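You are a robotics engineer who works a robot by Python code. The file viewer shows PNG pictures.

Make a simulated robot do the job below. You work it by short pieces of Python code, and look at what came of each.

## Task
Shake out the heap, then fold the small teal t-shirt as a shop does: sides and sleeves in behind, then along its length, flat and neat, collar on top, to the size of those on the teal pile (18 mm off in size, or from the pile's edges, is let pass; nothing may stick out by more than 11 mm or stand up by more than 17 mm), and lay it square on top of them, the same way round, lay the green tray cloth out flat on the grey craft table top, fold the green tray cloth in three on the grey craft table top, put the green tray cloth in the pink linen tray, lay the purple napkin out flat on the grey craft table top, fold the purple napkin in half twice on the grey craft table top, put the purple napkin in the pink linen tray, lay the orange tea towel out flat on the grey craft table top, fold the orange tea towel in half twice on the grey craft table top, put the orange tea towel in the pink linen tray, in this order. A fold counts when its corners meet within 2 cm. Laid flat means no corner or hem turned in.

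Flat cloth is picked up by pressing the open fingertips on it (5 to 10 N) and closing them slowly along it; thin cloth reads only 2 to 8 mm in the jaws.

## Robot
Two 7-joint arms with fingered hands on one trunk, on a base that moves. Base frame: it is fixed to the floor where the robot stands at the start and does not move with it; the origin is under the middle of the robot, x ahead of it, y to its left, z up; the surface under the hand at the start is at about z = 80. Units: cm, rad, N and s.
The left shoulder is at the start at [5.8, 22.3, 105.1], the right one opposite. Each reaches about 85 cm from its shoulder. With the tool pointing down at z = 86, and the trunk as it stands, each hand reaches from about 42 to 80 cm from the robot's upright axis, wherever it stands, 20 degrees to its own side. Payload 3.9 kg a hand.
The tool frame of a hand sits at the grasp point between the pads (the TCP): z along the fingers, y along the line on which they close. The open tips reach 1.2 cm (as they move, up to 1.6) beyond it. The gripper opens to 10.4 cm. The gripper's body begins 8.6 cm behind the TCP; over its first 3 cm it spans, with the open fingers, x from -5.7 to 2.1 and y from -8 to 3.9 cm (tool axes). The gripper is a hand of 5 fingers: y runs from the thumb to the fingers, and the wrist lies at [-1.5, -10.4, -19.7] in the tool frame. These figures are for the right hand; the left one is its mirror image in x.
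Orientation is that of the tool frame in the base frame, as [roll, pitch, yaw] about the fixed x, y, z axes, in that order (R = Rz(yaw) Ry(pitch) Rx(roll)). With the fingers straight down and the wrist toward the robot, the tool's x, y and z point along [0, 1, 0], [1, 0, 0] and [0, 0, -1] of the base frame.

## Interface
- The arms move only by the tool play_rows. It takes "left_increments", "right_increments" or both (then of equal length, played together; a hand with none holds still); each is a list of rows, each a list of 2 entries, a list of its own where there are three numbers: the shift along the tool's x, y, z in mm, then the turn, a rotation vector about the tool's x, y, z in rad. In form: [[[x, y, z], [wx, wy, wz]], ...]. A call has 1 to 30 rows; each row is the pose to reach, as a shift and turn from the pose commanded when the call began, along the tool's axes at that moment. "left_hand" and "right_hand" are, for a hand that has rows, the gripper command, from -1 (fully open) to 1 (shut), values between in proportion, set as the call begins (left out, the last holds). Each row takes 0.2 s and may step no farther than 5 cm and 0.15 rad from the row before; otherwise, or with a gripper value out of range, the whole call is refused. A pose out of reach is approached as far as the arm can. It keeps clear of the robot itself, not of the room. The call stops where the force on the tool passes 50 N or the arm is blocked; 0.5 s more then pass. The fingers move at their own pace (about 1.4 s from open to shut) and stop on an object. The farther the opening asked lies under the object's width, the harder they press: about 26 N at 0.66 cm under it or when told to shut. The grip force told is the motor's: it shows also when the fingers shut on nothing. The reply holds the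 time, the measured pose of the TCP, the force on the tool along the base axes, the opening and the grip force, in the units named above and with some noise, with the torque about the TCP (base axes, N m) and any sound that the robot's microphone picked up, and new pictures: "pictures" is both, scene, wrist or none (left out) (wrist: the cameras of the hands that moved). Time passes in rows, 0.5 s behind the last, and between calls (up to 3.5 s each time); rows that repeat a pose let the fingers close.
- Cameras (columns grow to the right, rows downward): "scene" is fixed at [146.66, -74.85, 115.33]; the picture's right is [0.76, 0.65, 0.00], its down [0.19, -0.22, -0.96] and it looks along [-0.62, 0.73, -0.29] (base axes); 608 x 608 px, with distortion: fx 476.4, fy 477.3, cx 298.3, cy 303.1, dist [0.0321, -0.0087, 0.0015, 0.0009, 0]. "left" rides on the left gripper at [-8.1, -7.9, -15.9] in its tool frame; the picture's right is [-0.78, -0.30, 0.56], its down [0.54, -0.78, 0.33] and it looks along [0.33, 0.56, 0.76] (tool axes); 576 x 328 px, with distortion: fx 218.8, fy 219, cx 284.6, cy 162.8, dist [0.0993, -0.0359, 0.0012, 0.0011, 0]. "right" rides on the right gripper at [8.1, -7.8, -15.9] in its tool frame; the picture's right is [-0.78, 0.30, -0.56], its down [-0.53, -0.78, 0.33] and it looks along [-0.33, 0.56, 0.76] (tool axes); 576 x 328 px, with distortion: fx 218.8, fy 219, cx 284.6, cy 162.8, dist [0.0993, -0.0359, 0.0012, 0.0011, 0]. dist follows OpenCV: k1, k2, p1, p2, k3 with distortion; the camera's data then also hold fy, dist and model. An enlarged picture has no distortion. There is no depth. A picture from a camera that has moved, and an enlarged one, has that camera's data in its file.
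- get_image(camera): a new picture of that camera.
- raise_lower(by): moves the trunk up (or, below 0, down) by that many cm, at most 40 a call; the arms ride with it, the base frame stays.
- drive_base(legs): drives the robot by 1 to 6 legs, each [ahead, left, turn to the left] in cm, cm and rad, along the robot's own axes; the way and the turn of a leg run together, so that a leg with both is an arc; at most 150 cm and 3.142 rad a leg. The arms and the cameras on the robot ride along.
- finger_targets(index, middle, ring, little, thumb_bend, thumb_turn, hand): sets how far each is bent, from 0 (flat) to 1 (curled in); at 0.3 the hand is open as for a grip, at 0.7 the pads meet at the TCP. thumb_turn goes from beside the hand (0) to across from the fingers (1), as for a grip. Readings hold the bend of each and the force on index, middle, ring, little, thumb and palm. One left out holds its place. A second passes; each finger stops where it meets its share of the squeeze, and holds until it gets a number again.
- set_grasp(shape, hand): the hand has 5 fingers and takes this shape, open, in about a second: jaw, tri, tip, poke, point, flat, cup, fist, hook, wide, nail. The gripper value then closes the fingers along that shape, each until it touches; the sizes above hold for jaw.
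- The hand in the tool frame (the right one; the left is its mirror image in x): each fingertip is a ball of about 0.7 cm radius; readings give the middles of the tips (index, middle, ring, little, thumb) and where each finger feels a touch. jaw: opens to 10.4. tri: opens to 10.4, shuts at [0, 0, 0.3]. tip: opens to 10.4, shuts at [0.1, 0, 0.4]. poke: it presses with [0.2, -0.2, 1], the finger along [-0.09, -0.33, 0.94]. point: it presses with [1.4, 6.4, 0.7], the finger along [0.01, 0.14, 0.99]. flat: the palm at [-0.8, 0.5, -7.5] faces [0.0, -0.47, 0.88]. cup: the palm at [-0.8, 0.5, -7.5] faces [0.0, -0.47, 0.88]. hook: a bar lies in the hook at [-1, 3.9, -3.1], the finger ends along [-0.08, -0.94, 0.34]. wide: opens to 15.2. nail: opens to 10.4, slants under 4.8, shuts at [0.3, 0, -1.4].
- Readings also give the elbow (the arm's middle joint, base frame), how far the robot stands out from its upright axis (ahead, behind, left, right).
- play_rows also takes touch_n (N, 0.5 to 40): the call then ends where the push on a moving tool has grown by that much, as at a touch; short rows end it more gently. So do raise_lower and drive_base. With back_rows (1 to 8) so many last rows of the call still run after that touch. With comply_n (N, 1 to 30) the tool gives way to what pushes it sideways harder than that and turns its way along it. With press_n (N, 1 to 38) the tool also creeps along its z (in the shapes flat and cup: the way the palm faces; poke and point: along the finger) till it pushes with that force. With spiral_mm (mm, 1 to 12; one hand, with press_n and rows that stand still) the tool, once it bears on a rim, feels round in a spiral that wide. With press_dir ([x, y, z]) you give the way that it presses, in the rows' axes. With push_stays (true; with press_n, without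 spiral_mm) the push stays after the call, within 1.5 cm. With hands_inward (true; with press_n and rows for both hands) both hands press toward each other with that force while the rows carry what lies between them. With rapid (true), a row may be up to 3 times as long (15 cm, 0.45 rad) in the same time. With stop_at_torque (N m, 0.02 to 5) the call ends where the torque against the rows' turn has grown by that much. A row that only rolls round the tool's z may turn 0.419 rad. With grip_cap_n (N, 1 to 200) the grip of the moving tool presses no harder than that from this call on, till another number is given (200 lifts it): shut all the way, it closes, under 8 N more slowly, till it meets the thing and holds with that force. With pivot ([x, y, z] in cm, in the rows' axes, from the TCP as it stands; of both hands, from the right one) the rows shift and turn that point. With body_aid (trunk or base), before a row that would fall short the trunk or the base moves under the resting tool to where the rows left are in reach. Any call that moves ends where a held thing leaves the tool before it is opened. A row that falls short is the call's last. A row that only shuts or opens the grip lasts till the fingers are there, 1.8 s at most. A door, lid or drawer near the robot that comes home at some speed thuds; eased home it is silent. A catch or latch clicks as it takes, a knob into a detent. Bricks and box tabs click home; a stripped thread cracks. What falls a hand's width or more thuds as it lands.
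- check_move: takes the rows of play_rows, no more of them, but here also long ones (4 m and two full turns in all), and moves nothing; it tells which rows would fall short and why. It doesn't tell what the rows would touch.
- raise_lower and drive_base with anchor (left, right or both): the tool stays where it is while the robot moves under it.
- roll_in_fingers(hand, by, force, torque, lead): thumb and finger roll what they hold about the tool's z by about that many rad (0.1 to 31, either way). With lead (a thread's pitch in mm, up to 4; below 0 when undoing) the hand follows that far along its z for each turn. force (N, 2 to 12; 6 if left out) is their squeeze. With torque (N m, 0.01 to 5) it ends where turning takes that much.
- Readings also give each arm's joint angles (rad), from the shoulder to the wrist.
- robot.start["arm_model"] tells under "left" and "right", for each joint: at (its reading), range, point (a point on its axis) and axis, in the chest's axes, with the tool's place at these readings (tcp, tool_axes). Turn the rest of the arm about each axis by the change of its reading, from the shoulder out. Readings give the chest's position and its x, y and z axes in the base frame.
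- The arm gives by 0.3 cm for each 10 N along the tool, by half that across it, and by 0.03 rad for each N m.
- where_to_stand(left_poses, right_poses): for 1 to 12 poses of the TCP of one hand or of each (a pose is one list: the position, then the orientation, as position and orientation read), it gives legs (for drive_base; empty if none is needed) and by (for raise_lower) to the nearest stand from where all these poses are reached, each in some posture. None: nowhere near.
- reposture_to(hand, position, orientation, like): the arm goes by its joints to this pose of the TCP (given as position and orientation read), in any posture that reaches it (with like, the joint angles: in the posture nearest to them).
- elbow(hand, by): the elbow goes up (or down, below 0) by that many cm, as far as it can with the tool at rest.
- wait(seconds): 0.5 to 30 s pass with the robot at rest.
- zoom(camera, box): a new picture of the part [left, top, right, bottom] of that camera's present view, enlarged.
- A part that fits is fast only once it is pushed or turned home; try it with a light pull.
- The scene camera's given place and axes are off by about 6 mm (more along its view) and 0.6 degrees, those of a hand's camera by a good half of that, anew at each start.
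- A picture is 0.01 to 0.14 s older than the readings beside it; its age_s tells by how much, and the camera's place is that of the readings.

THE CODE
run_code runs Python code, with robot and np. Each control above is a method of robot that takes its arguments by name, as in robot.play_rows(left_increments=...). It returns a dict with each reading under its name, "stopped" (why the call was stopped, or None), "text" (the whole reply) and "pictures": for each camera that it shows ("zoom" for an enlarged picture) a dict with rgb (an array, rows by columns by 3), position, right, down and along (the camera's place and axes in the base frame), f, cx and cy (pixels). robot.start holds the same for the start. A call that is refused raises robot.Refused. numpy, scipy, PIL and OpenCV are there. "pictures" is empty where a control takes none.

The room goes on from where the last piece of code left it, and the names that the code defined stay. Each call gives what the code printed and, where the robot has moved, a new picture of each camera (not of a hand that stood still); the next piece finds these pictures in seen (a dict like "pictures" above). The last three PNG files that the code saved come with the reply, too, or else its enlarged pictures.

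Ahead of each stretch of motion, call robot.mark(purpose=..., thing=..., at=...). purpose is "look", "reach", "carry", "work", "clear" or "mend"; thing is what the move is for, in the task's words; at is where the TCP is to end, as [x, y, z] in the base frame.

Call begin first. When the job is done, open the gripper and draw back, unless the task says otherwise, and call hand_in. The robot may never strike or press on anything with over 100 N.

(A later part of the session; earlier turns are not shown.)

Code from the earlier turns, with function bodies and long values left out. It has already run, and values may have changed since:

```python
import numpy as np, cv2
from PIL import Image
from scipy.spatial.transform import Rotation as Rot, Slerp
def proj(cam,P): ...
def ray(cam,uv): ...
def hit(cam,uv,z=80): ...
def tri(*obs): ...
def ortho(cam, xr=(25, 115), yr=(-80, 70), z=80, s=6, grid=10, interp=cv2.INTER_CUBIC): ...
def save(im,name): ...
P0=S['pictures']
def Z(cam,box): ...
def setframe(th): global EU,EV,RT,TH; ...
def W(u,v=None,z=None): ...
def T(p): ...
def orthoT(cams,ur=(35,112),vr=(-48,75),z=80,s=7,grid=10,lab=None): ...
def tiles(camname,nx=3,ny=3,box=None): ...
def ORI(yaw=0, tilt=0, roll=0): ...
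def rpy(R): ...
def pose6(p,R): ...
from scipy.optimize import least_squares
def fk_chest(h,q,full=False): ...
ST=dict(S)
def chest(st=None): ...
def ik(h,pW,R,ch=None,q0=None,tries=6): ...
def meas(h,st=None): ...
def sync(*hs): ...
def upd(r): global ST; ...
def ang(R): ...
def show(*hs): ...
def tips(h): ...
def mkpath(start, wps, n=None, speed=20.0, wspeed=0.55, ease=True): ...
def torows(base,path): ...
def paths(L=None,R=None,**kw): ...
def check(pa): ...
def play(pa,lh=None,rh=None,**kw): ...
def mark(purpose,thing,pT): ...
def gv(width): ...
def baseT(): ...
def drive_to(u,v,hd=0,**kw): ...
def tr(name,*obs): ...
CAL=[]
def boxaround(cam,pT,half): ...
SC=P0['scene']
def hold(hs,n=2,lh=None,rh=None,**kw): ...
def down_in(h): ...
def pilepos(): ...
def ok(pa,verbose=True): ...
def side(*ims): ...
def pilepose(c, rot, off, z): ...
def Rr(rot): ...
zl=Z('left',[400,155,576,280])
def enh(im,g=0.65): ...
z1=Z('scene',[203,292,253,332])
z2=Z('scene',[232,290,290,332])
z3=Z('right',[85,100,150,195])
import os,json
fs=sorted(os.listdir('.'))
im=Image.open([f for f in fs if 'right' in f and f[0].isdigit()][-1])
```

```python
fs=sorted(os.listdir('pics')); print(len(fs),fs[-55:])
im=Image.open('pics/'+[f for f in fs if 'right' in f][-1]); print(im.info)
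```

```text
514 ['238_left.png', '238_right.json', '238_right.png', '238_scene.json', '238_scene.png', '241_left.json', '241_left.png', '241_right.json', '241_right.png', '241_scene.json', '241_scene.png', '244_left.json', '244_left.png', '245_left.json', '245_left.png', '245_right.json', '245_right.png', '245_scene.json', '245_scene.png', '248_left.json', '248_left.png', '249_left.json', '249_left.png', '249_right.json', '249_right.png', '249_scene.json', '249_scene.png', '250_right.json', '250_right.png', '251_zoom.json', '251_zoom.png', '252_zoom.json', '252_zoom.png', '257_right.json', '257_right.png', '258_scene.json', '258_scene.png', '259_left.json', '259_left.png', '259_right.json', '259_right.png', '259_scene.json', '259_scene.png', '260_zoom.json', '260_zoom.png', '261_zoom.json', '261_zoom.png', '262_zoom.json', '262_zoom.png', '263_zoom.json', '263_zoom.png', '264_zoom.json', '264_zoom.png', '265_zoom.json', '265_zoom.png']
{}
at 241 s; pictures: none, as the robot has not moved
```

```python
def load(name):
    d=json.load(open('pics/'+name+'.json')); 
    for k in ('position','right','down','along','dist'):
        if k in d: d[k]=np.array(d[k],float)
    d['rgb']=np.array(Image.open('pics/'+name+'.png').convert('RGB')); return d
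print(json.load(open('pics/259_left.json')))
names=[f[:-5] for f in fs if f.endswith('.json') and int(f[:3])>=218 and ('left' in f or 'right' in f)]
for n in names:
    d=load(n); print(n,T(d['position']),T(d['along']))
```

```text
{'position': [61.65, 9.78, 120.98], 'right': [-0.448, -0.6751, -0.5862], 'down': [-0.5522, 0.7246, -0.4124], 'along': [0.7031, 0.1389, -0.6973], 'f': 218.8, 'cx': 284.6, 'cy': 162.8, 'fy': 219.0, 'dist': [0.0993, -0.0359, 0.0012, 0.0011, 0], 'model': 'radial', 'age_s': 0.02}
221_left [ 72.39  -9.47 100.68] [ 0.63  0.14 -0.76]
221_right [ 70.   -26.26  98.96] [ 0.44 -0.4  -0.81]
223_left [ 72.58  -9.16 100.01] [ 0.63  0.14 -0.76]
224_right [ 74.8  -21.37  99.25] [ 0.54 -0.24 -0.81]
226_left [ 72.66  -9.19 100.11] [ 0.64  0.14 -0.76]
226_right [ 74.78 -21.35  99.26] [ 0.54 -0.24 -0.81]
229_left [ 56.41  -4.1  120.91] [ 0.63  0.33 -0.7 ]
230_right [ 47.44  -7.13 108.84] [ 0.55 -0.34 -0.76]
233_left [ 56.41  -4.1  120.91] [ 0.63  0.33 -0.7 ]
233_right [ 47.45  -7.13 108.84] [ 0.55 -0.34 -0.76]
238_left [ 56.38  -4.08 120.9 ] [ 0.63  0.33 -0.7 ]
238_right [46.92 -6.87 97.08] [ 0.56 -0.34 -0.76]
241_left [ 56.42  -4.32 120.99] [ 0.63  0.33 -0.7 ]
241_right [ 44.24  -1.76 116.89] [ 0.73 -0.33 -0.6 ]
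244_left [ 56.38  -4.36 120.99] [ 0.63  0.33 -0.7 ]
245_left [ 56.38  -4.32 120.99] [ 0.63  0.33 -0.7 ]
245_right [ 49.91 -23.9  143.56] [ 0.89 -0.46  0.04]
248_left [ 56.35  -4.39 120.98] [ 0.63  0.33 -0.7 ]
249_left [ 56.36  -4.38 120.97] [ 0.63  0.33 -0.7 ]
249_right [ 76.18 -28.16  95.8 ] [ 0.83 -0.34 -0.44]
250_right [ 76.2  -28.18  95.76] [ 0.83 -0.34 -0.44]
257_right [ 51.61 -27.31 119.61] [ 0.58 -0.34 -0.74]
259_left [ 56.33  26.89 120.98] [ 0.63  0.33 -0.7 ]
259_right [ 51.53   4.09 119.61] [ 0.58 -0.34 -0.74]
at 241 s; pictures: none, as the robot has not moved
```

```python
def overlay_tips(cam,tp,rad=0.75):
    im=cam['rgb'].copy()
    for t in tp:
        P=W(t); uv=proj(cam,P); d=(P-cam['position'])@cam['along']
        if np.all(np.isfinite(uv)):
            cv2.circle(im,(int(uv[0]*16),int(uv[1]*16)),int(cam['f']*rad/d*16),(255,0,0),1,cv2.LINE_AA,4)
    return im
r=upd(robot.wait(seconds=0.5))
tl,trr=tips('left'),tips('right')
fl=Z('left',[220,120,350,310]); frr=Z('right',[230,120,360,310])
fsl=Z('scene',boxaround(SC,tl.mean(0),25)); fsr=Z('scene',boxaround(SC,trr.mean(0),25))
save(np.concatenate([overlay_tips(fl,tl),overlay_tips(frr,trr)],0),'a.png')
save(side(overlay_tips(fsl,tl),overlay_tips(fsr,trr)),'b.png'); save(overlay_tips(CAL[0][1],CAL[0][0]),'c.png')
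```

```text
at 244 s; pictures: scene, a.png, b.png, c.png
```

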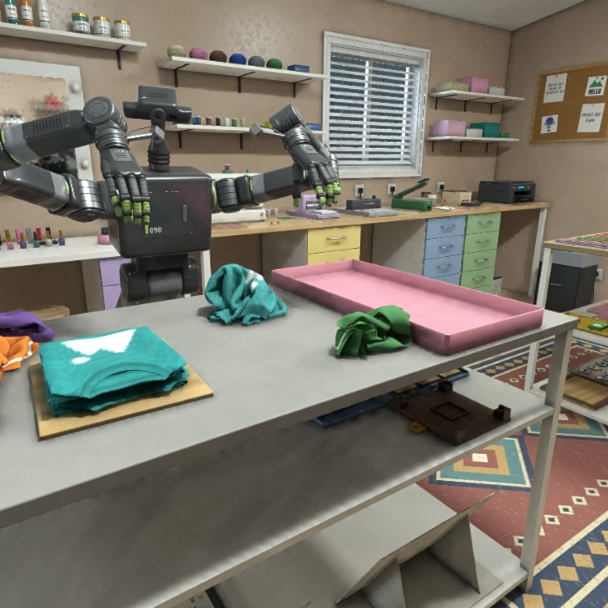

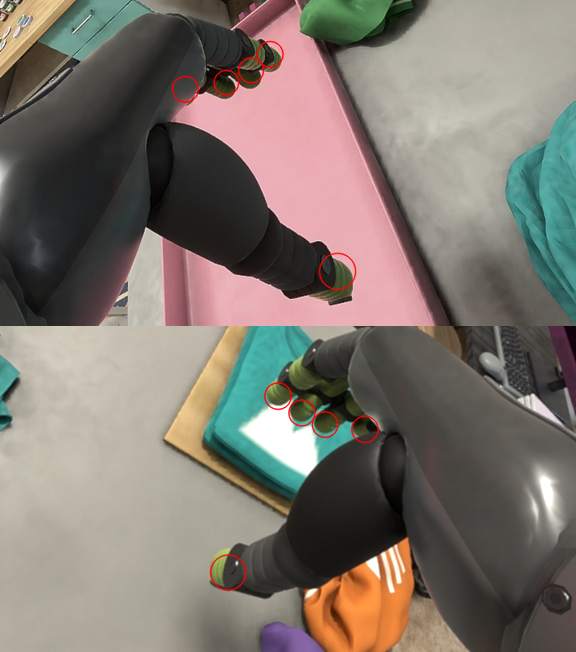

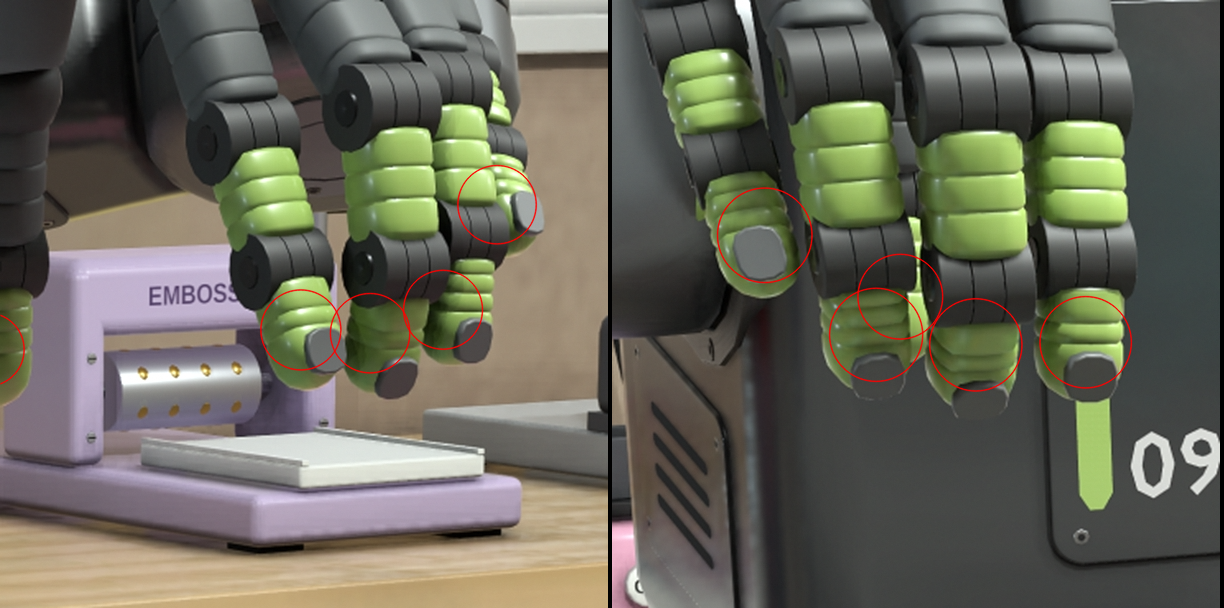

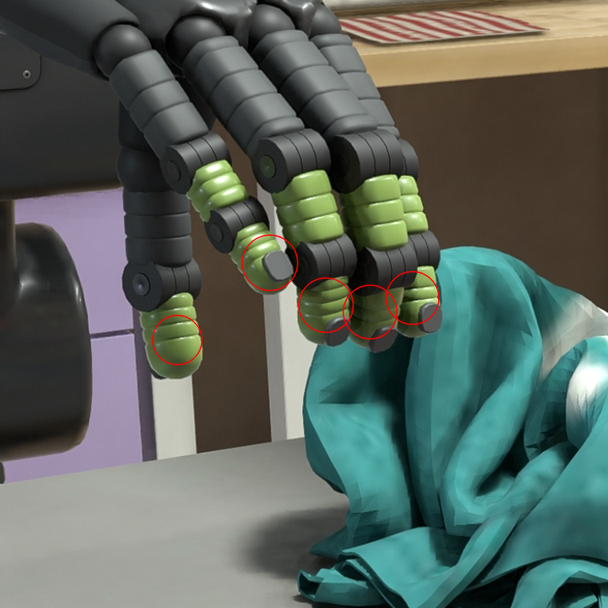

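```python
def corr(cam,x):
    M=np.stack([cam['right'],cam['down'],cam['along']],1); M2=M@Rot.from_rotvec(x[3:]).as_matrix()
    c=dict(cam); c['position']=np.array(cam['position'])+M@x[:3]; c['right'],c['down'],c['along']=M2.T; return c
views=[('left',load(n)) for n in ('229_left','241_left','226_left')]+[('right',load(n)) for n in ('226_right','230_right','241_right','257_right','259_right')]
zp=Z('scene',[40,320,170,380]); views.append(('scene',zp))
zq=Z('right',[250,110,350,220]); views.append(('right',zq))
ims=[]; FE={}
for i,(k,c) in enumerate(views):
    o=orthoT([c],ur=(68,88),vr=(-26,-5),z=84.4,s=14,grid=0)
    g=o.astype(float); wm=((g.min(2)/np.maximum(g.max(2),1)>0.68)&(g.max(2)>130)).astype(np.uint8)
    ims.append(np.where(wm[...,None]>0,o,o//2))
save(np.concatenate([side(*ims[:5]),side(*ims[5:])],0),'a.png')
```

```text
at 246 s; pictures: a.png
```

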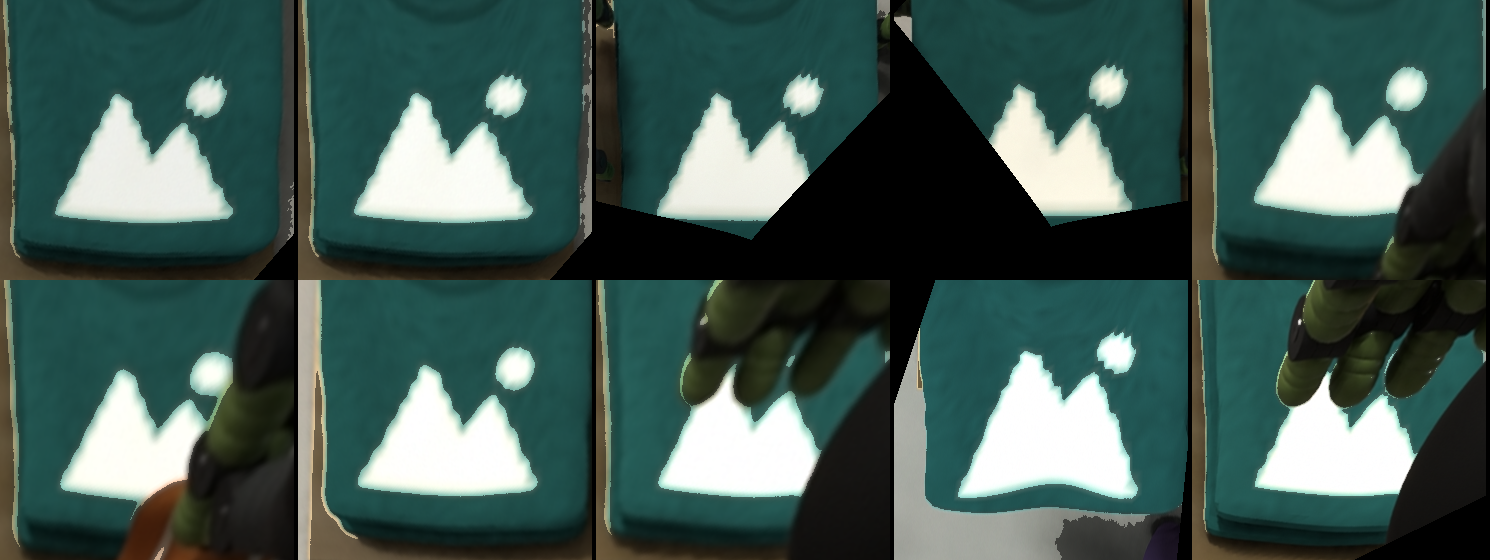

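```python
F={0:dict(p1=(118,95),va=(152,158),p2=(185,124),sun=(207,96),bl=(56,213),br=(232,213)),
1:dict(p1=(119,95),va=(153,157),p2=(186,123),sun=(208,96),bl=(57,213),br=(234,212)),
2:dict(p1=(122,94),va=(154,157),p2=(185,123),sun=(207,96)),
3:dict(p1=(127,86),va=(162,150),p2=(192,115),sun=(214,87)),
4:dict(p1=(128,87),va=(160,150),p2=(193,117),sun=(215,89),bl=(63,202)),
5:dict(p1=(123,91),va=(157,155),p2=(191,121),bl=(62,206)),
6:dict(p1=(128,87),va=(164,152),p2=(196,116),sun=(217,88),bl=(61,206),br=(238,206)),
7:dict(va=(162,149),p2=(196,114),bl=(63,205)),
8:dict(p1=(136,73),va=(172,128),p2=(201,94),sun=(222,73),bl=(66,216),br=(241,215))}
OBS=[];pn=['p1','va','p2','sun','bl','br']; X0={}
for i,d in F.items():
    k,c=views[i]
    for n,(x,y) in d.items():
        P=W(88-y/14,-5-x/14,84.4); X0.setdefault(n,P); OBS.append((k,c,proj(c,P),n,0.12))
for t,uv in zip((tl[0],tl[1],tl[2],tl[4]),((270,60),(247,77),(222,86),(340,283))): OBS.append(('left',fl,np.array(uv,float),W(t),0.15))
for t,uv in zip((trr[0],trr[1],trr[2],trr[4]),((278,70),(301,89),(325,100),(224,246))): OBS.append(('right',frr,np.array(uv,float),W(t),0.15))
for t,c,uv in ((tl[0],fsl,(302,346)),(tl[1],fsl,(385,355)),(trr[0],fsr,(466,356)),(trr[1],fsr,(360,370)),(CAL[0][0][4],CAL[0][1],(174,351)),(CAL[0][0][2],CAL[0][1],(324,319))): OBS.append(('scene',c,np.array(uv,float),W(t),0.25))
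# far background by SIFT, for the hand cameras' turn
sift=cv2.SIFT_create(); BG=[]
def match(k1,c1,k2,c2,maxn=25):
    g=[cv2.resize(cv2.cvtColor(c['rgb'],cv2.COLOR_RGB2GRAY),None,fx=2,fy=2,interpolation=cv2.INTER_CUBIC) for c in (c1,c2)]
    (p1,d1),(p2,d2)=[sift.detectAndCompute(x,None) for x in g]
    out=[]
    for m,n in cv2.BFMatcher().knnMatch(d1,d2,k=2):
        if m.distance<0.7*n.distance:
            a=np.array(p1[m.queryIdx].pt)/2-0.25; b=np.array(p2[m.trainIdx].pt)/2-0.25
            P,e=tri((c1,a),(c2,b)); dd=(P-c1['position'])@c1['along']
            if dd>60 and dd<600 and e[0]/dd<0.012 and np.linalg.norm(a-b)>5: out.append((k1,c1,a,k2,c2,b))
    return out[:maxn]
al=[f[:-5] for f in sorted(os.listdir('pics')) if f.endswith('.json') and ('left' in f or 'right' in f)]
uni=[]
for n in al:
    c=load(n); k='left' if 'left' in n else 'right'
    if all(k!=k2 or np.linalg.norm(c['position']-c2['position'])>8 for k2,c2 in uni): uni.append((k,c))
print(len(uni))
import itertools
for (k1,c1),(k2,c2) in itertools.combinations(uni,2):
    if np.linalg.norm(c1['position']-c2['position'])>10: BG+=match(k1,c1,k2,c2,6)
print(len(BG),sum(b[0]!=b[3] for b in BG))
idx={'left':0,'right':6,'scene':12}
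def resid(x):
    out=[]
    for k,c,uv,n,sg in OBS:
        P=x[18+3*pn.index(n):][:3] if isinstance(n,str) else n
        cc=corr(c,x[idx[k]:idx[k]+6]); d=(P-cc['position'])@cc['along']
        out+=list((proj(cc,P)-uv)/c['f']*d/sg)
    for k1,c1,a,k2,c2,b in BGs:
        o1,d1=ray(corr(c1,x[idx[k1]:idx[k1]+6]),a);o2,d2=ray(corr(c2,x[idx[k2]:idx[k2]+6]),b)
        n=np.cross(o2-o1,d1); n/=np.linalg.norm(n); out.append(n@d2/0.006)
    pr=np.r_[[.25]*3,[.005]*3,[.25]*3,[.005]*3,[.5]*3,[.008]*3]
    return np.r_[out,x[:18]/pr]
BGs=[BG[i] for i in np.random.default_rng(0).permutation(len(BG))[:300]]
x0=np.r_[np.zeros(18),np.concatenate([X0[n] for n in pn])]
sol=least_squares(resid,x0,loss='soft_l1',x_scale=np.r_[np.tile([1,1,1,.02,.02,.02],3),np.ones(18)],max_nfev=12)
print(np.sqrt(np.mean(resid(x0)**2)),np.sqrt(np.mean(sol.fun**2)))
for k in idx: print(k,sol.x[idx[k]:idx[k]+3],np.degrees(sol.x[idx[k]+3:idx[k]+6]))
print(T(sol.x[18:].reshape(-1,3)))
```

```text
27
1098 277
2.052723043836729 0.6822609112553911
left [ 0.05 -0.45 -0.05] [ 0.07  0.05 -0.13]
right [ 0.07 -0.   -0.02] [-0.01 -0.16 -0.11]
scene [ 0.14 -0.26  0.51] [ 0.13 -0.02 -0.3 ]
[[ 81.83 -14.01  84.25]
 [ 77.34 -16.5   84.12]
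 [ 79.82 -18.81  84.14]
 [ 81.76 -20.36  84.26]
 [ 73.05  -9.41  84.75]
 [ 73.08 -21.95  84.76]]
at 246 s; pictures: none, as the robot has not moved
```

```python
CX={k:sol.x[idx[k]:idx[k]+6].copy() for k in idx}
def Z(cam,box): return corr(robot.zoom(camera=cam,box=[int(b) for b in box])['pictures']['zoom'],CX[cam])
def G(cam): return corr(robot.get_image(camera=cam)['pictures'][cam],CX[cam])
SC=corr(P0['scene'],CX['scene'])
c1,c2,c3=corr(z1,CX['scene']),corr(z2,CX['scene']),corr(z3,CX['right']); cl=corr(zl,CX['left'])
tr('sleeve corner',(c1,(292,456)),(c3,(354,160)))
tr('sleeve other',(c1,(135,317)),(c3,(246,278)))
tr('sleeve under',(c1,(55,352)),(c3,(305,292)))
tr('back collar fold',(c2,(160,445)),(c3,(313,90)))
tr('sun',(c2,(230,40)),(c3,(95,0)))
for n,c,uv in (('neck',c2,(348,392)),('ridge',c2,(420,300)),('ridge2',c2,(465,200)),('ridge3',c2,(450,125)),('strip',c2,(500,330)),('tip',c2,(580,300))):
    print(n,[np.round(T(hit(c,uv,z)),1) for z in (80.3,81.5,83,85,87)])
gl=G('left');gr=G('right')
save(side(orthoT([gl,cl],ur=(48,78),vr=(5,38),z=81,s=18,grid=2),orthoT([gr,c3],ur=(48,78),vr=(5,38),z=81,s=18,grid=2)),'a.png')
```

```text
sleeve corner [68.1  11.57 80.38] [0.08 0.08]
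sleeve other [61.1  11.49 81.17] [0.1 0.1]
sleeve under [61.7   9.54 80.96] [0.14 0.14]
back collar fold [70.33 15.17 80.24] [0.4 0.4]
sun [65.62 19.68 87.56] [0.24 0.24]
neck [array([69.2, 20.8, 80.3]), array([72.4, 19.1, 81.5]), array([76.3, 16.9, 83. ]), array([81.6, 14. , 85. ]), array([86.8, 11.2, 87. ])]
ridge [array([64.2, 25.5, 80.3]), array([67.5, 23.6, 81.5]), array([71.6, 21.3, 83. ]), array([77.2, 18.1, 85. ]), array([82.7, 15. , 87. ])]
ridge2 [array([57.5, 30.6, 80.3]), array([61. , 28.5, 81.5]), array([65.5, 26. , 83. ]), array([71.4, 22.5, 85. ]), array([77.3, 19.1, 87. ])]
ridge3 [array([51.2, 33.8, 80.3]), array([55. , 31.6, 81.5]), array([59.7, 28.9, 83. ]), array([65.9, 25.3, 85. ]), array([72.2, 21.7, 87. ])]
strip [array([67.1, 25.9, 80.3]), array([70.3, 24. , 81.5]), array([74.4, 21.6, 83. ]), array([79.7, 18.5, 85. ]), array([85.1, 15.3, 87. ])]
tip [array([66.1, 28.7, 80.3]), array([69.4, 26.7, 81.5]), array([73.5, 24.2, 83. ]), array([78.9, 20.9, 85. ]), array([84.3, 17.6, 87. ])]
at 248 s; pictures: a.png
```

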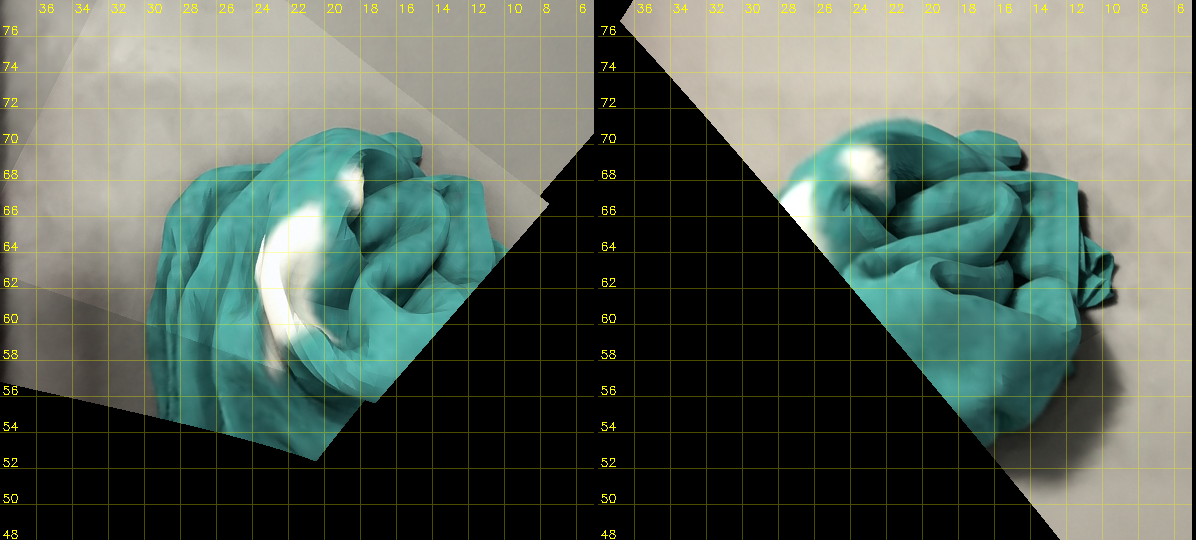

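```python
def pinch(hs,n=5,rows=2):
    for i in range(3):
        r=hold(hs,rows,press_n=n)
        if all(ST[h+'_wrist_force'][2]>n*0.45 for h in hs): break
    show(*hs)
    r=hold(hs,1,lh=1 if 'left' in hs else None,rh=1 if 'right' in hs else None,press_n=n); show(*hs); return r
mark('reach','teal t-shirt',(67.6,12.3,81.3))
pa=paths(R=[((66,7,94),ORI(0,0)),((68.2,11.2,86),ORI(0,0)),((67.7,12.3,81.6),ORI(0,0))],speed=16)
if ok(pa):
    r=play(pa,rh=gv(4.5)); show('right')
    a=Z('right',[200,130,350,270])
    r=pinch(['right']); print(tips('right'))
    b=Z('right',[200,130,350,270]); c=Z('scene',[190,270,270,340])
```

```text
OK
R T [67.74 12.28 81.67] ytr [-0.2 -0.1  0.1] F [ 0.5  0.2 -0.1] w 4.47 gf 0.0 ff [0.0, 0.0, 0.1, 0.0, 0.0, 0.1] q [ 1.82  0.37 -1.76  1.58 -2.14  1.21 -1.78]
  t 251.5 stopped None
R T [67.79 12.39 81.44] ytr [-0.2 -0.3  0.1] F [-0.3 -0.3  4.7] w 4.55 gf 0.0 ff [0.1, 0.0, 0.0, 0.0, 0.0, 0.0] q [ 1.81  0.37 -1.76  1.57 -2.14  1.21 -1.78]
  t 253.3 stopped None
R T [67.77 12.35 81.48] ytr [-0.1 -0.3  0.1] F [-0.9 -0.5  3.8] w 0.01 gf 0.0 ff [0.0, 0.0, 0.0, 0.1, 0.1, 0.0] q [ 1.81  0.37 -1.76  1.57 -2.14  1.21 -1.78]
  t 255.3 stopped None
[[68.14 12.9  81.09]
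 [67.75 11.27 81.12]
 [68.49  9.62 81.42]
 [68.29  8.06 82.71]
 [66.71 12.34 81.04]]
at 256 s; pictures: scene, right, 278_zoom.png, 282_zoom.png, 283_zoom.png
```

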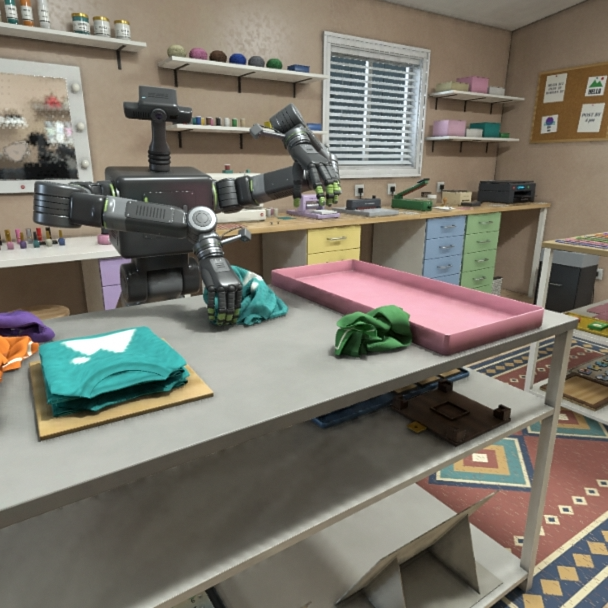

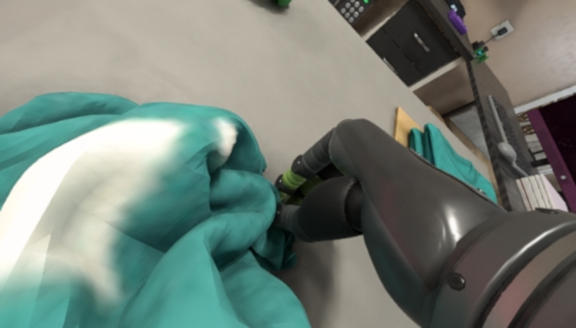

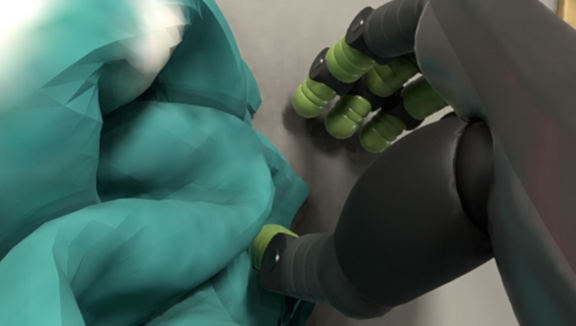

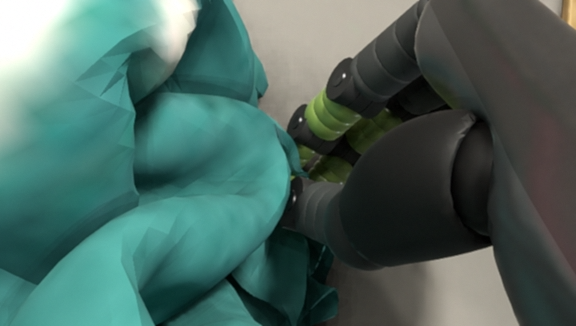

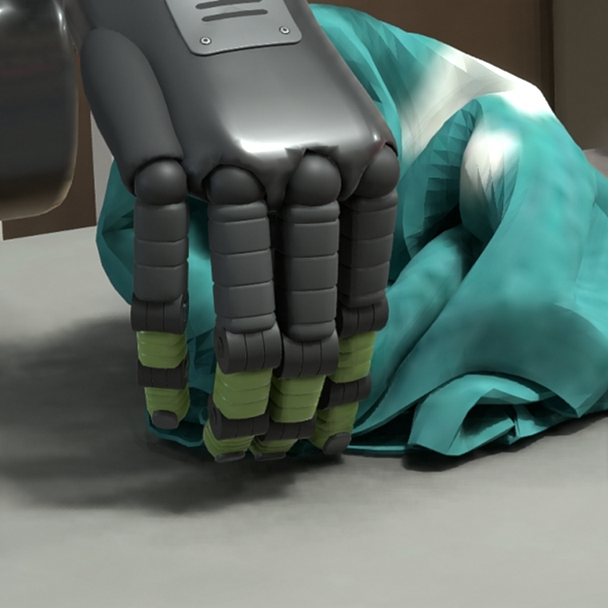

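```python
mark('work','teal t-shirt',(66,6,142))
pa=paths(R=[((68,10,90),ORI(0,3)),((68,8,108),ORI(0,20))],speed=18)
if ok(pa): r=play(pa); show('right')
```

```text
OK
R T [ 68.02   8.06 107.83] ytr [ 0.1 20.1 -0. ] F [0.6 0.9 0. ] w 0.01 gf 25.4 ff [0.1, 0.0, 0.1, 0.0, 0.1, 0.0] q [ 2.2   0.53 -1.57  1.72 -2.09  1.38 -1.9 ]
  t 258.2 stopped None
at 258 s; pictures: scene, right
```

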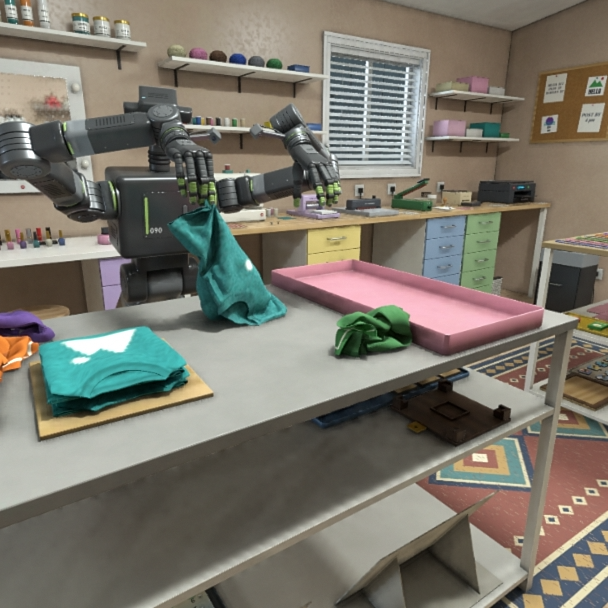

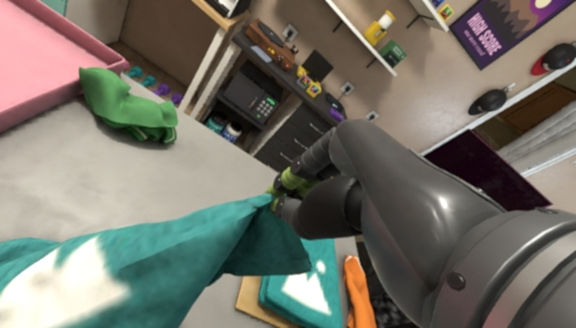

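```python
pa=paths(R=[((68,9,126),ORI(0,40)),((67,11,146),ORI(0,58))],speed=20)
if ok(pa): r=play(pa); show('right')
a=Z('scene',[110,20,330,340]); b=Z('scene',[140,150,300,320])
gl=G('left')
save(a['rgb'],'a.png');save(b['rgb'],'b.png');save(gl['rgb'],'c.png')
```

```text
OK
R T [ 66.76  10.93 145.9 ] ytr [ 0.3 58.  -0.2] F [ 0.1 -0.2 -0.7] w 0.01 gf 25.3 ff [0.0, 0.0, 0.0, 0.0, 0.0, 0.0] q [ 2.61  0.26 -1.42  1.14 -2.26  1.2  -2.18]
  t 263.4 stopped None
at 264 s; pictures: scene, right, a.png, b.png, c.png
```

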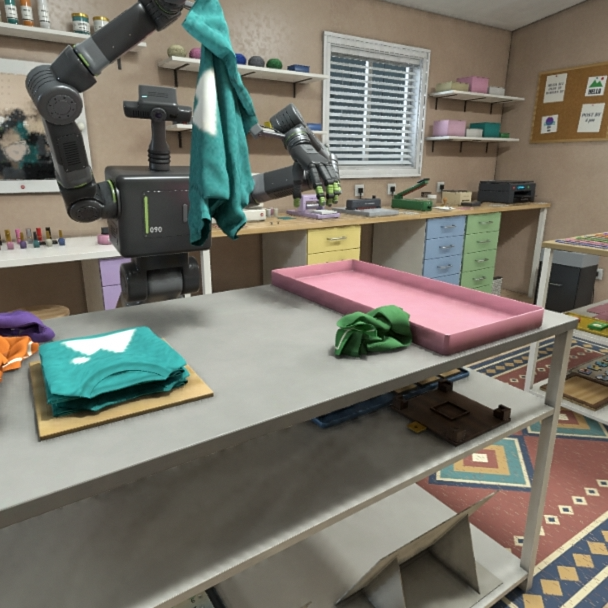

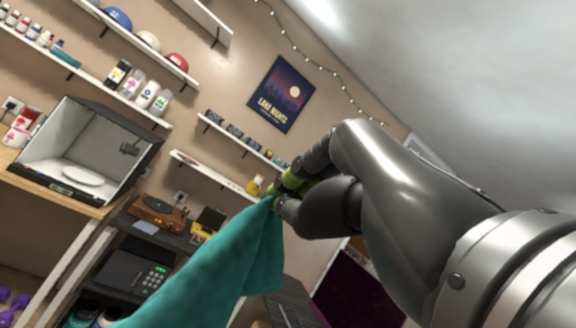

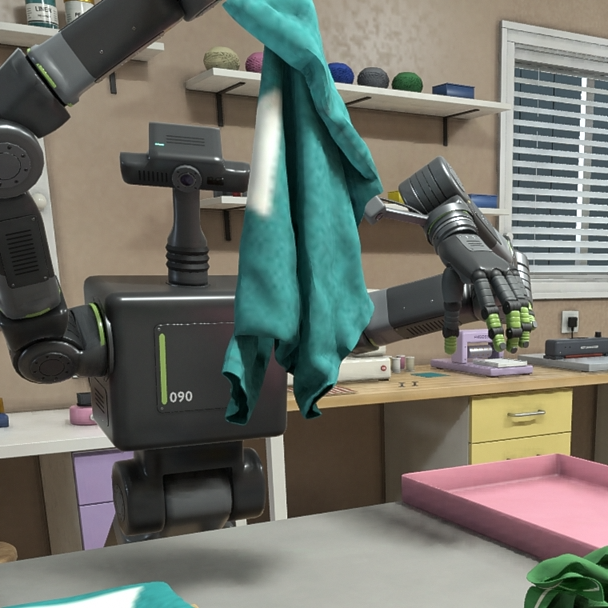

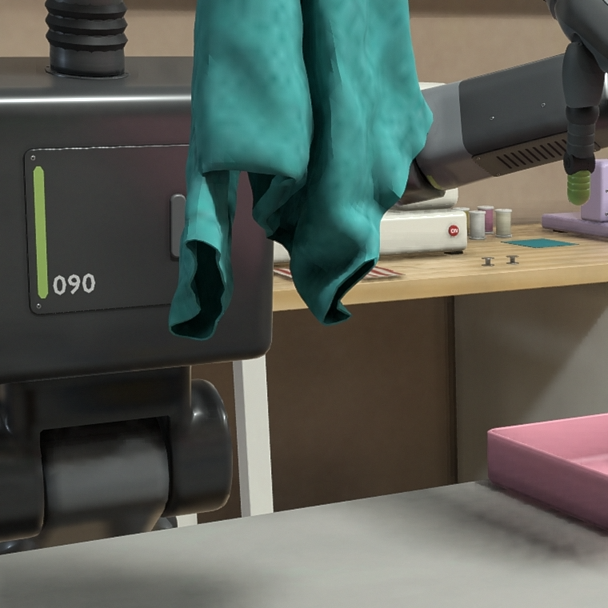

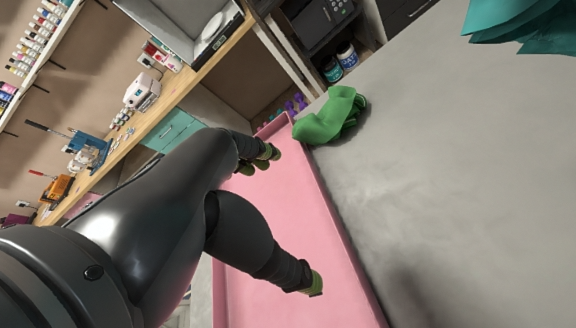

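```python
a=Z('scene',[160,0,290,130]); b=Z('scene',[165,115,295,245]); c=Z('left',[440,0,576,78])
save(enh(a['rgb'],.8),'a.png');save(enh(b['rgb'],.8),'b.png');save(enh(c['rgb'],.8),'c.png')
print(proj(a,meas('right')[0]))
```

```text
[218.82 -56.07]
at 268 s; pictures: a.png, b.png, c.png
```

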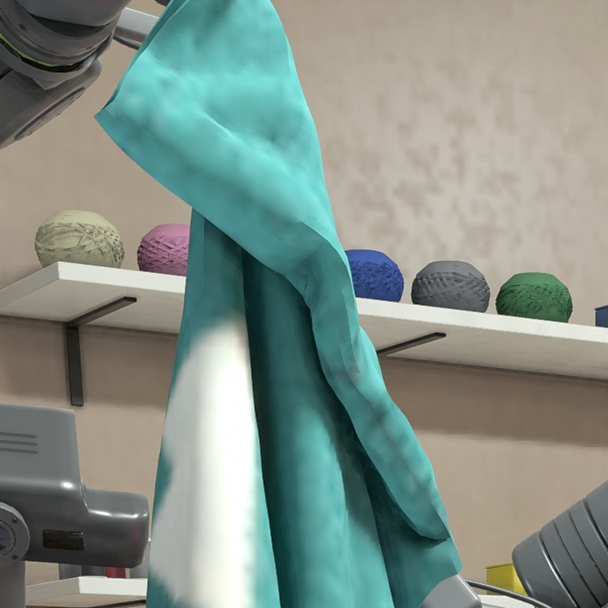

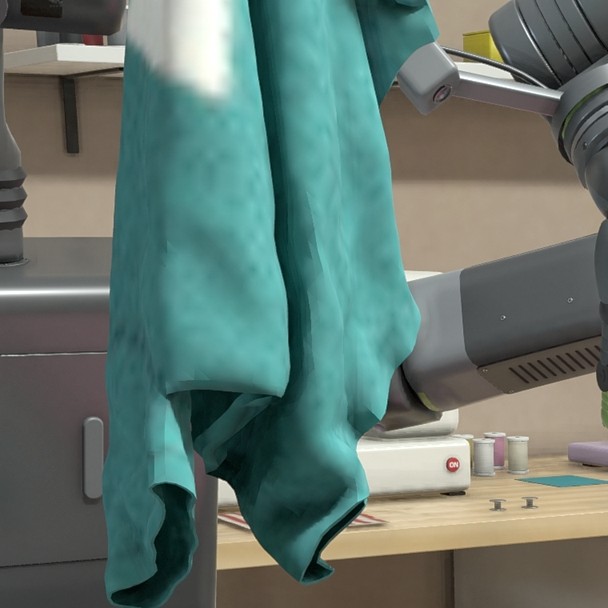

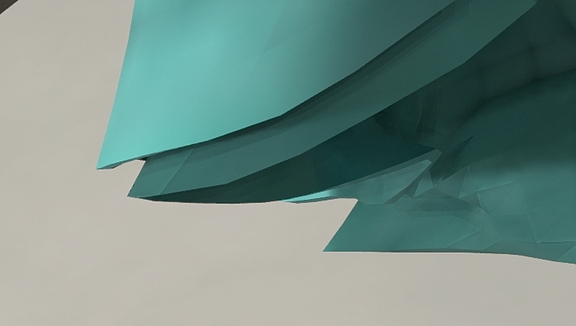

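```python
mark('reach','teal t-shirt',(62,18,104))
for o,p in ((ORI(-55,55),(58,31,108)),(ORI(-45,50),(57,30,108)),(ORI(-40,45),(56,29,108))):
    pa=paths(L=[(p,o)],speed=15)
    if ok(pa): r=play(pa,lh=gv(8)); show(); break
gl=G('left')
```

```text
OK
L T [ 57.88  31.25 108.13] ytr [-54.7  55.   -0.1] F [ 0.1 -0.1  0.6] w 8.04 gf 0.0 ff [0.1, 0.0, 0.0, 0.0, 0.0, 0.0] q [ 1.36  1.24 -0.9   2.07  2.14 -0.33 -0.5 ]
R T [ 66.82  10.94 145.85] ytr [ 0.1 58.2 -0. ] F [-0.5 -0.5 -0.9] w 0.01 gf 25.9 ff [0.0, 0.0, 0.0, 0.1, 0.0, 0.1] q [ 2.6   0.26 -1.43  1.15 -2.27  1.2  -2.18]
  t 271.1 stopped None
at 271 s; pictures: scene, left
```

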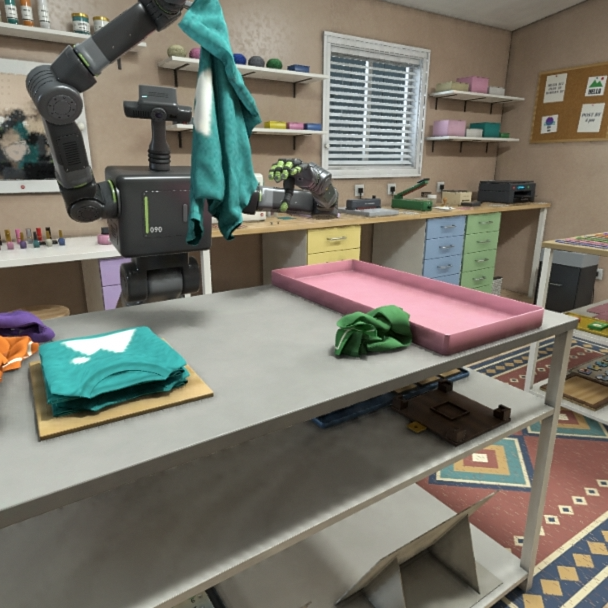

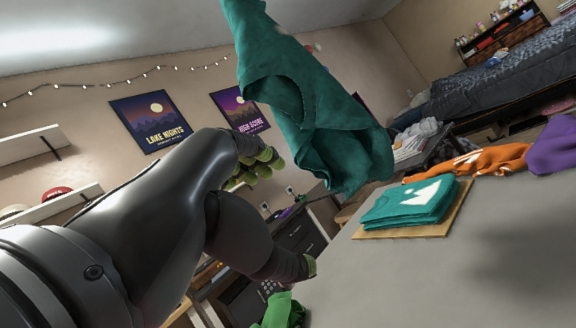

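```python
def view(cams,target,f=700,w=600,h=800,up=(0,0,1)):
    if isinstance(cams,dict): cams=[cams]
    o=np.array(cams[-1]['position']); a=W(target)-o; a/=np.linalg.norm(a)
    rt=np.cross(a,W(up)); rt/=np.linalg.norm(rt); dn=np.cross(a,rt)
    X,Y=np.meshgrid((np.arange(w)-w/2)/f,(np.arange(h)-h/2)/f)
    D=(a+X[...,None]*rt+Y[...,None]*dn)*np.linalg.norm(W(target)-o)
    im=np.zeros((h,w,3),np.uint8)
    for cam in cams:
        uv=np.nan_to_num(proj(cam,o+D).astype(np.float32),nan=-10); hh,ww=cam['rgb'].shape[:2]
        m=(uv[...,0]>=0)&(uv[...,0]<=ww-1)&(uv[...,1]>=0)&(uv[...,1]<=hh-1)
        im[m]=cv2.remap(np.ascontiguousarray(cam['rgb']),uv[...,0],uv[...,1],cv2.INTER_CUBIC,borderMode=cv2.BORDER_REPLICATE)[m]
    return dict(position=o,right=rt,down=dn,along=a,f=f,cx=w/2,cy=h/2,rgb=im)
tl_=[G('left')]+tiles('left',2,3,[205,0,410,210])
vl=view(tl_,(66,12,117),f=850,w=560,h=900)
ts_=[G('scene')]+tiles('scene',1,2,[165,0,285,255])
vs=view(ts_,(66,12,120),f=1850,w=460,h=900)
save(side(enh(vl['rgb'],.6),enh(vs['rgb'],.8)),'a.png')
```

```text
at 272 s; pictures: a.png
```

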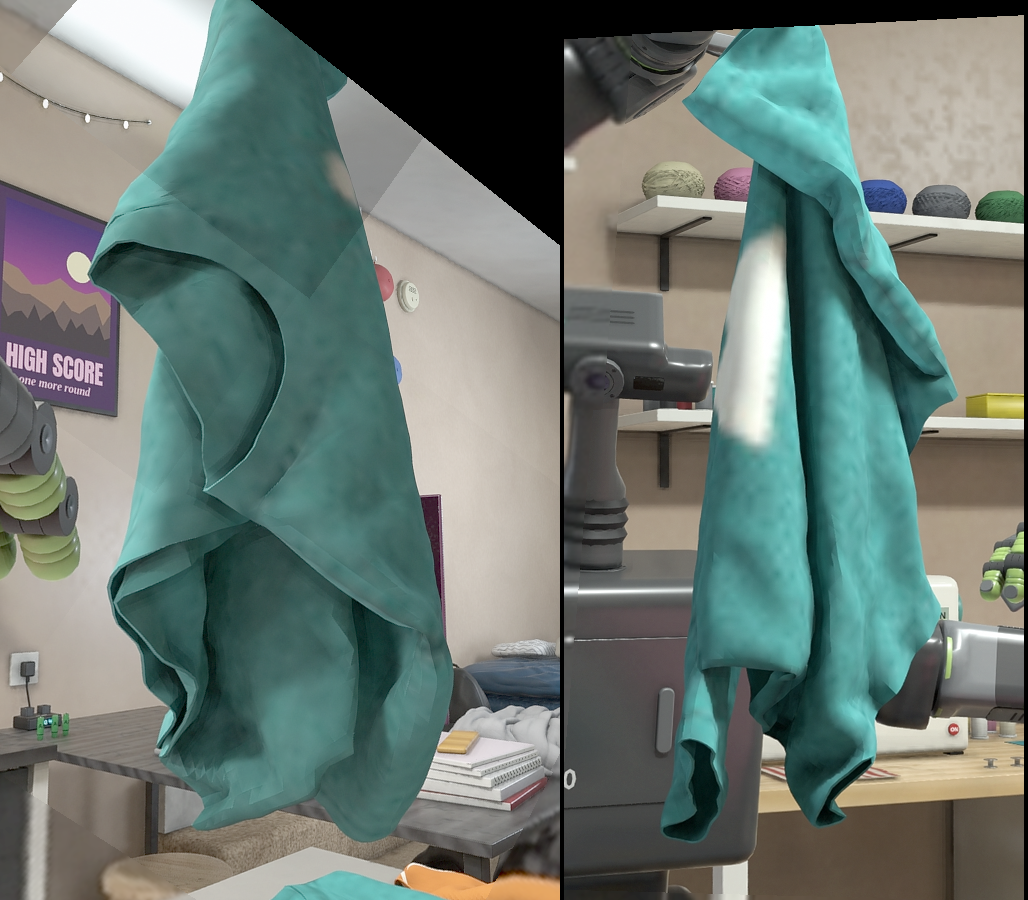

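```python
tr('upper neck',(vl,(90,272)),(vs,(392,398)))
tr('hem mid',(vl,(110,585)),(vs,(376,615)))
tr('hem corner',(vl,(195,828)),(vs,(266,825)))
tr('sleeve bottom',(vl,(385,838)),(vs,(122,838)))
tr('sleeve b2',(vl,(320,800)),(vs,(150,750)))
def epi(c1,uv,c2,ds):
    o,d=ray(c1,uv); return [(np.round(T(o+d*s),1).tolist(),np.round(proj(c2,o+d*s)).tolist()) for s in ds]
for uv in ((207,490),(300,552),(370,603),(435,640)):
    print(uv); 
    for e in epi(vl,uv,vs,(28,31,34,37,40,43)): print('  ',e)
print(T(vl['position']))
```

```text
upper neck [ 67.53  21.55 123.11] [0. 0.]
hem mid [ 66.8   20.77 110.8 ] [0.21 0.21]
hem corner [71.42 11.77 99.79] [0.05 0.05]
sleeve bottom [65.24  5.65 98.88] [0.34 0.34]
sleeve b2 [ 66.15   7.95 102.3 ] [1.33 1.33]
(207, 490)
   ([61.0, 21.3, 114.1], [338.0, 553.0])
   ([63.2, 19.3, 114.4], [323.0, 548.0])
   ([65.3, 17.2, 114.7], [308.0, 543.0])
   ([67.5, 15.1, 115.0], [291.0, 538.0])
   ([69.6, 13.1, 115.3], [274.0, 533.0])
   ([71.8, 11.0, 115.7], [256.0, 527.0])
(300, 552)
   ([58.9, 19.1, 112.1], [290.0, 586.0])
   ([60.8, 16.8, 112.2], [269.0, 585.0])
   ([62.7, 14.5, 112.3], [247.0, 585.0])
   ([64.6, 12.2, 112.4], [224.0, 585.0])
   ([66.6, 9.9, 112.5], [200.0, 585.0])
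   ([68.5, 7.6, 112.6], [174.0, 584.0])
(370, 603)
   ([57.1, 17.8, 110.5], [258.0, 612.0])
   ([58.8, 15.3, 110.4], [233.0, 615.0])
   ([60.6, 12.9, 110.3], [207.0, 618.0])
   ([62.3, 10.4, 110.2], [179.0, 622.0])
   ([64.0, 8.0, 110.1], [150.0, 625.0])
   ([65.7, 5.5, 110.1], [120.0, 629.0])
(435, 640)
   ([55.4, 16.7, 109.3], [231.0, 629.0])
   ([56.9, 14.1, 109.1], [203.0, 635.0])
   ([58.5, 11.6, 108.9], [173.0, 640.0])
   ([60.0, 9.0, 108.7], [142.0, 646.0])
   ([61.5, 6.5, 108.5], [110.0, 653.0])
   ([63.1, 3.9, 108.3], [76.0, 659.0])
[ 40.92  40.62 111.2 ]
at 272 s; pictures: none, as the robot has not moved
```

```python
for uv in ((444,660),(451,690),(440,750),(415,800)):
    print(uv)
    for e in epi(vl,uv,vs,(36,38,40,42,44)): print('  ',e)
def AX(z,y):
    z=np.array(z,float); z/=np.linalg.norm(z); y=np.array(y,float); y-=z*(y@z); y/=np.linalg.norm(y)
    return RT@np.stack([np.cross(y,z),y,z],1)
def dirv(yaw,el=0):
    a,e=np.radians([yaw,el]); return np.array([np.cos(a)*np.cos(e),np.sin(a)*np.cos(e),np.sin(e)])
tg=np.array([62.3,7.3,106.3])
for yaw,el,rl in ((-50,0,0),(-45,-15,0),(-50,-10,20),(-55,-15,30)):
    z=dirv(yaw,el); Rh=AX(z,dirv(yaw+90,rl))
    print(yaw,el,rl,end=' '); ok(paths(L=[(tg-9*z,Rh),(tg,Rh)],speed=15))
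```

```text
(444, 660)
   ([59.2, 9.7, 108.0], [149.0, 657.0])
   ([60.2, 8.0, 107.8], [127.0, 662.0])
   ([61.2, 6.3, 107.6], [105.0, 668.0])
   ([62.2, 4.6, 107.5], [83.0, 673.0])
   ([63.2, 2.9, 107.3], [59.0, 678.0])
(451, 690)
   ([58.9, 9.7, 106.8], [147.0, 677.0])
   ([59.9, 8.0, 106.6], [125.0, 683.0])
   ([60.9, 6.3, 106.3], [103.0, 690.0])
   ([61.9, 4.6, 106.1], [80.0, 696.0])
   ([62.9, 2.9, 105.9], [57.0, 703.0])
(440, 750)
   ([59.1, 10.3, 104.6], [157.0, 715.0])
   ([60.2, 8.6, 104.2], [136.0, 724.0])
   ([61.2, 6.9, 103.8], [115.0, 734.0])
   ([62.2, 5.2, 103.5], [93.0, 743.0])
   ([63.2, 3.5, 103.1], [70.0, 753.0])
(415, 800)
   ([59.8, 11.1, 102.8], [175.0, 747.0])
   ([60.8, 9.5, 102.3], [155.0, 758.0])
   ([61.9, 7.9, 101.8], [135.0, 770.0])
   ([62.9, 6.2, 101.3], [114.0, 782.0])
   ([64.0, 4.6, 100.9], [93.0, 794.0])
-50 0 0 OK
-45 -15 0 OK
-50 -10 20 OK
-55 -15 30 OK
at 272 s; pictures: scene
```

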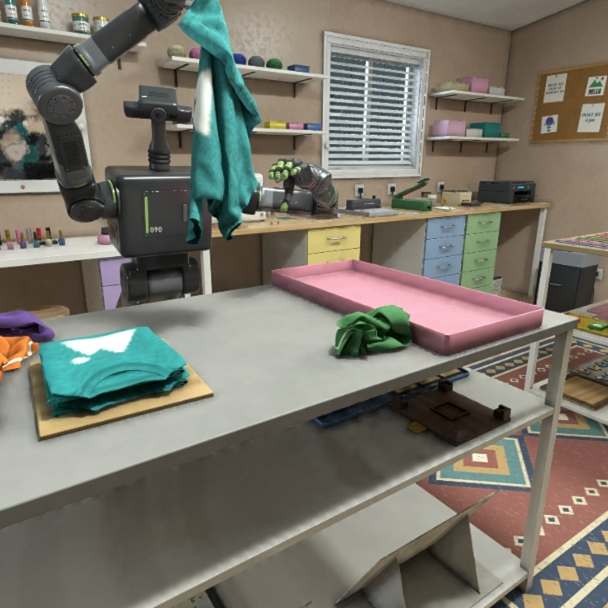

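```python
def track(h,path,q=None):
    q=np.array(q if q is not None else ST[h+'_joint angles']); c,Rc=chest(); out=[]
    for p,R in path:
        e,q=ik(h,p,R,q0=q,tries=1); out.append((round(e,2),np.round(q,2),T(c+Rc@fk_chest(h,q,True)[2][3])))
    return out
tg=np.array([61,8.4,106.3]); z=dirv(-42,-5); Rh=AX(z,dirv(48,10))
pa=paths(L=[(tg-10*z,Rh)],speed=15)
print(T(ST['left_elbow'])); print(track('left',pa['left'][::3]+[(W(tg),Rh)])[-3:])
if ok(pa):
    r=play(pa,lh=gv(7)); show('left'); print(T(ST['left_elbow']))
    tl_=[G('left')]+tiles('left',2,2,[180,30,460,300]); vl2=view(tl_,(61,9,107),f=500,w=600,h=700)
    ts_=[G('scene'),Z('scene',[150,130,290,270])]; vs2=view(ts_,(61,10,108),f=2400,w=560,h=700)
    save(side(enh(vl2['rgb'],.6),enh(vs2['rgb'],.8)),'a.png')
```

```text
[ 24.89  69.16 101.52]
[(np.float64(0.82), array([ 0.92,  0.4 , -0.81,  2.49,  2.84,  1.33, -1.26]), array([34.78, 50.14, 83.05])), (np.float64(0.0), array([ 0.92,  0.16, -0.85,  2.46,  2.71,  1.58, -1.2 ]), array([36.04, 42.48, 81.71])), (np.float64(0.0), array([ 0.99, -0.04, -0.91,  2.06,  2.6 ,  1.47, -1.02]), array([37.66, 35.64, 83.33]))]
OK
  STOPPED: stopped in row 16 (left hand): the arm was blocked; the commanded pose is now the measured one
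L T [ 54.29  17.88 107.05] ytr [ 39.7  22.3 -80.9] F [ 0.3 -0.5 -0.5] w 6.85 gf 0.2 ff [0.0, 0.0, 0.0, 0.0, 0.0, 0.0] q [ 0.78  0.15 -0.68  2.49 -0.33 -1.4   1.68]
  t 275.8 stopped stopped in row 16 (left hand): the arm was blocked; the commanded pose is now the measured one
[32.95 42.01 78.89]
at 277 s; pictures: scene, left, a.png
```

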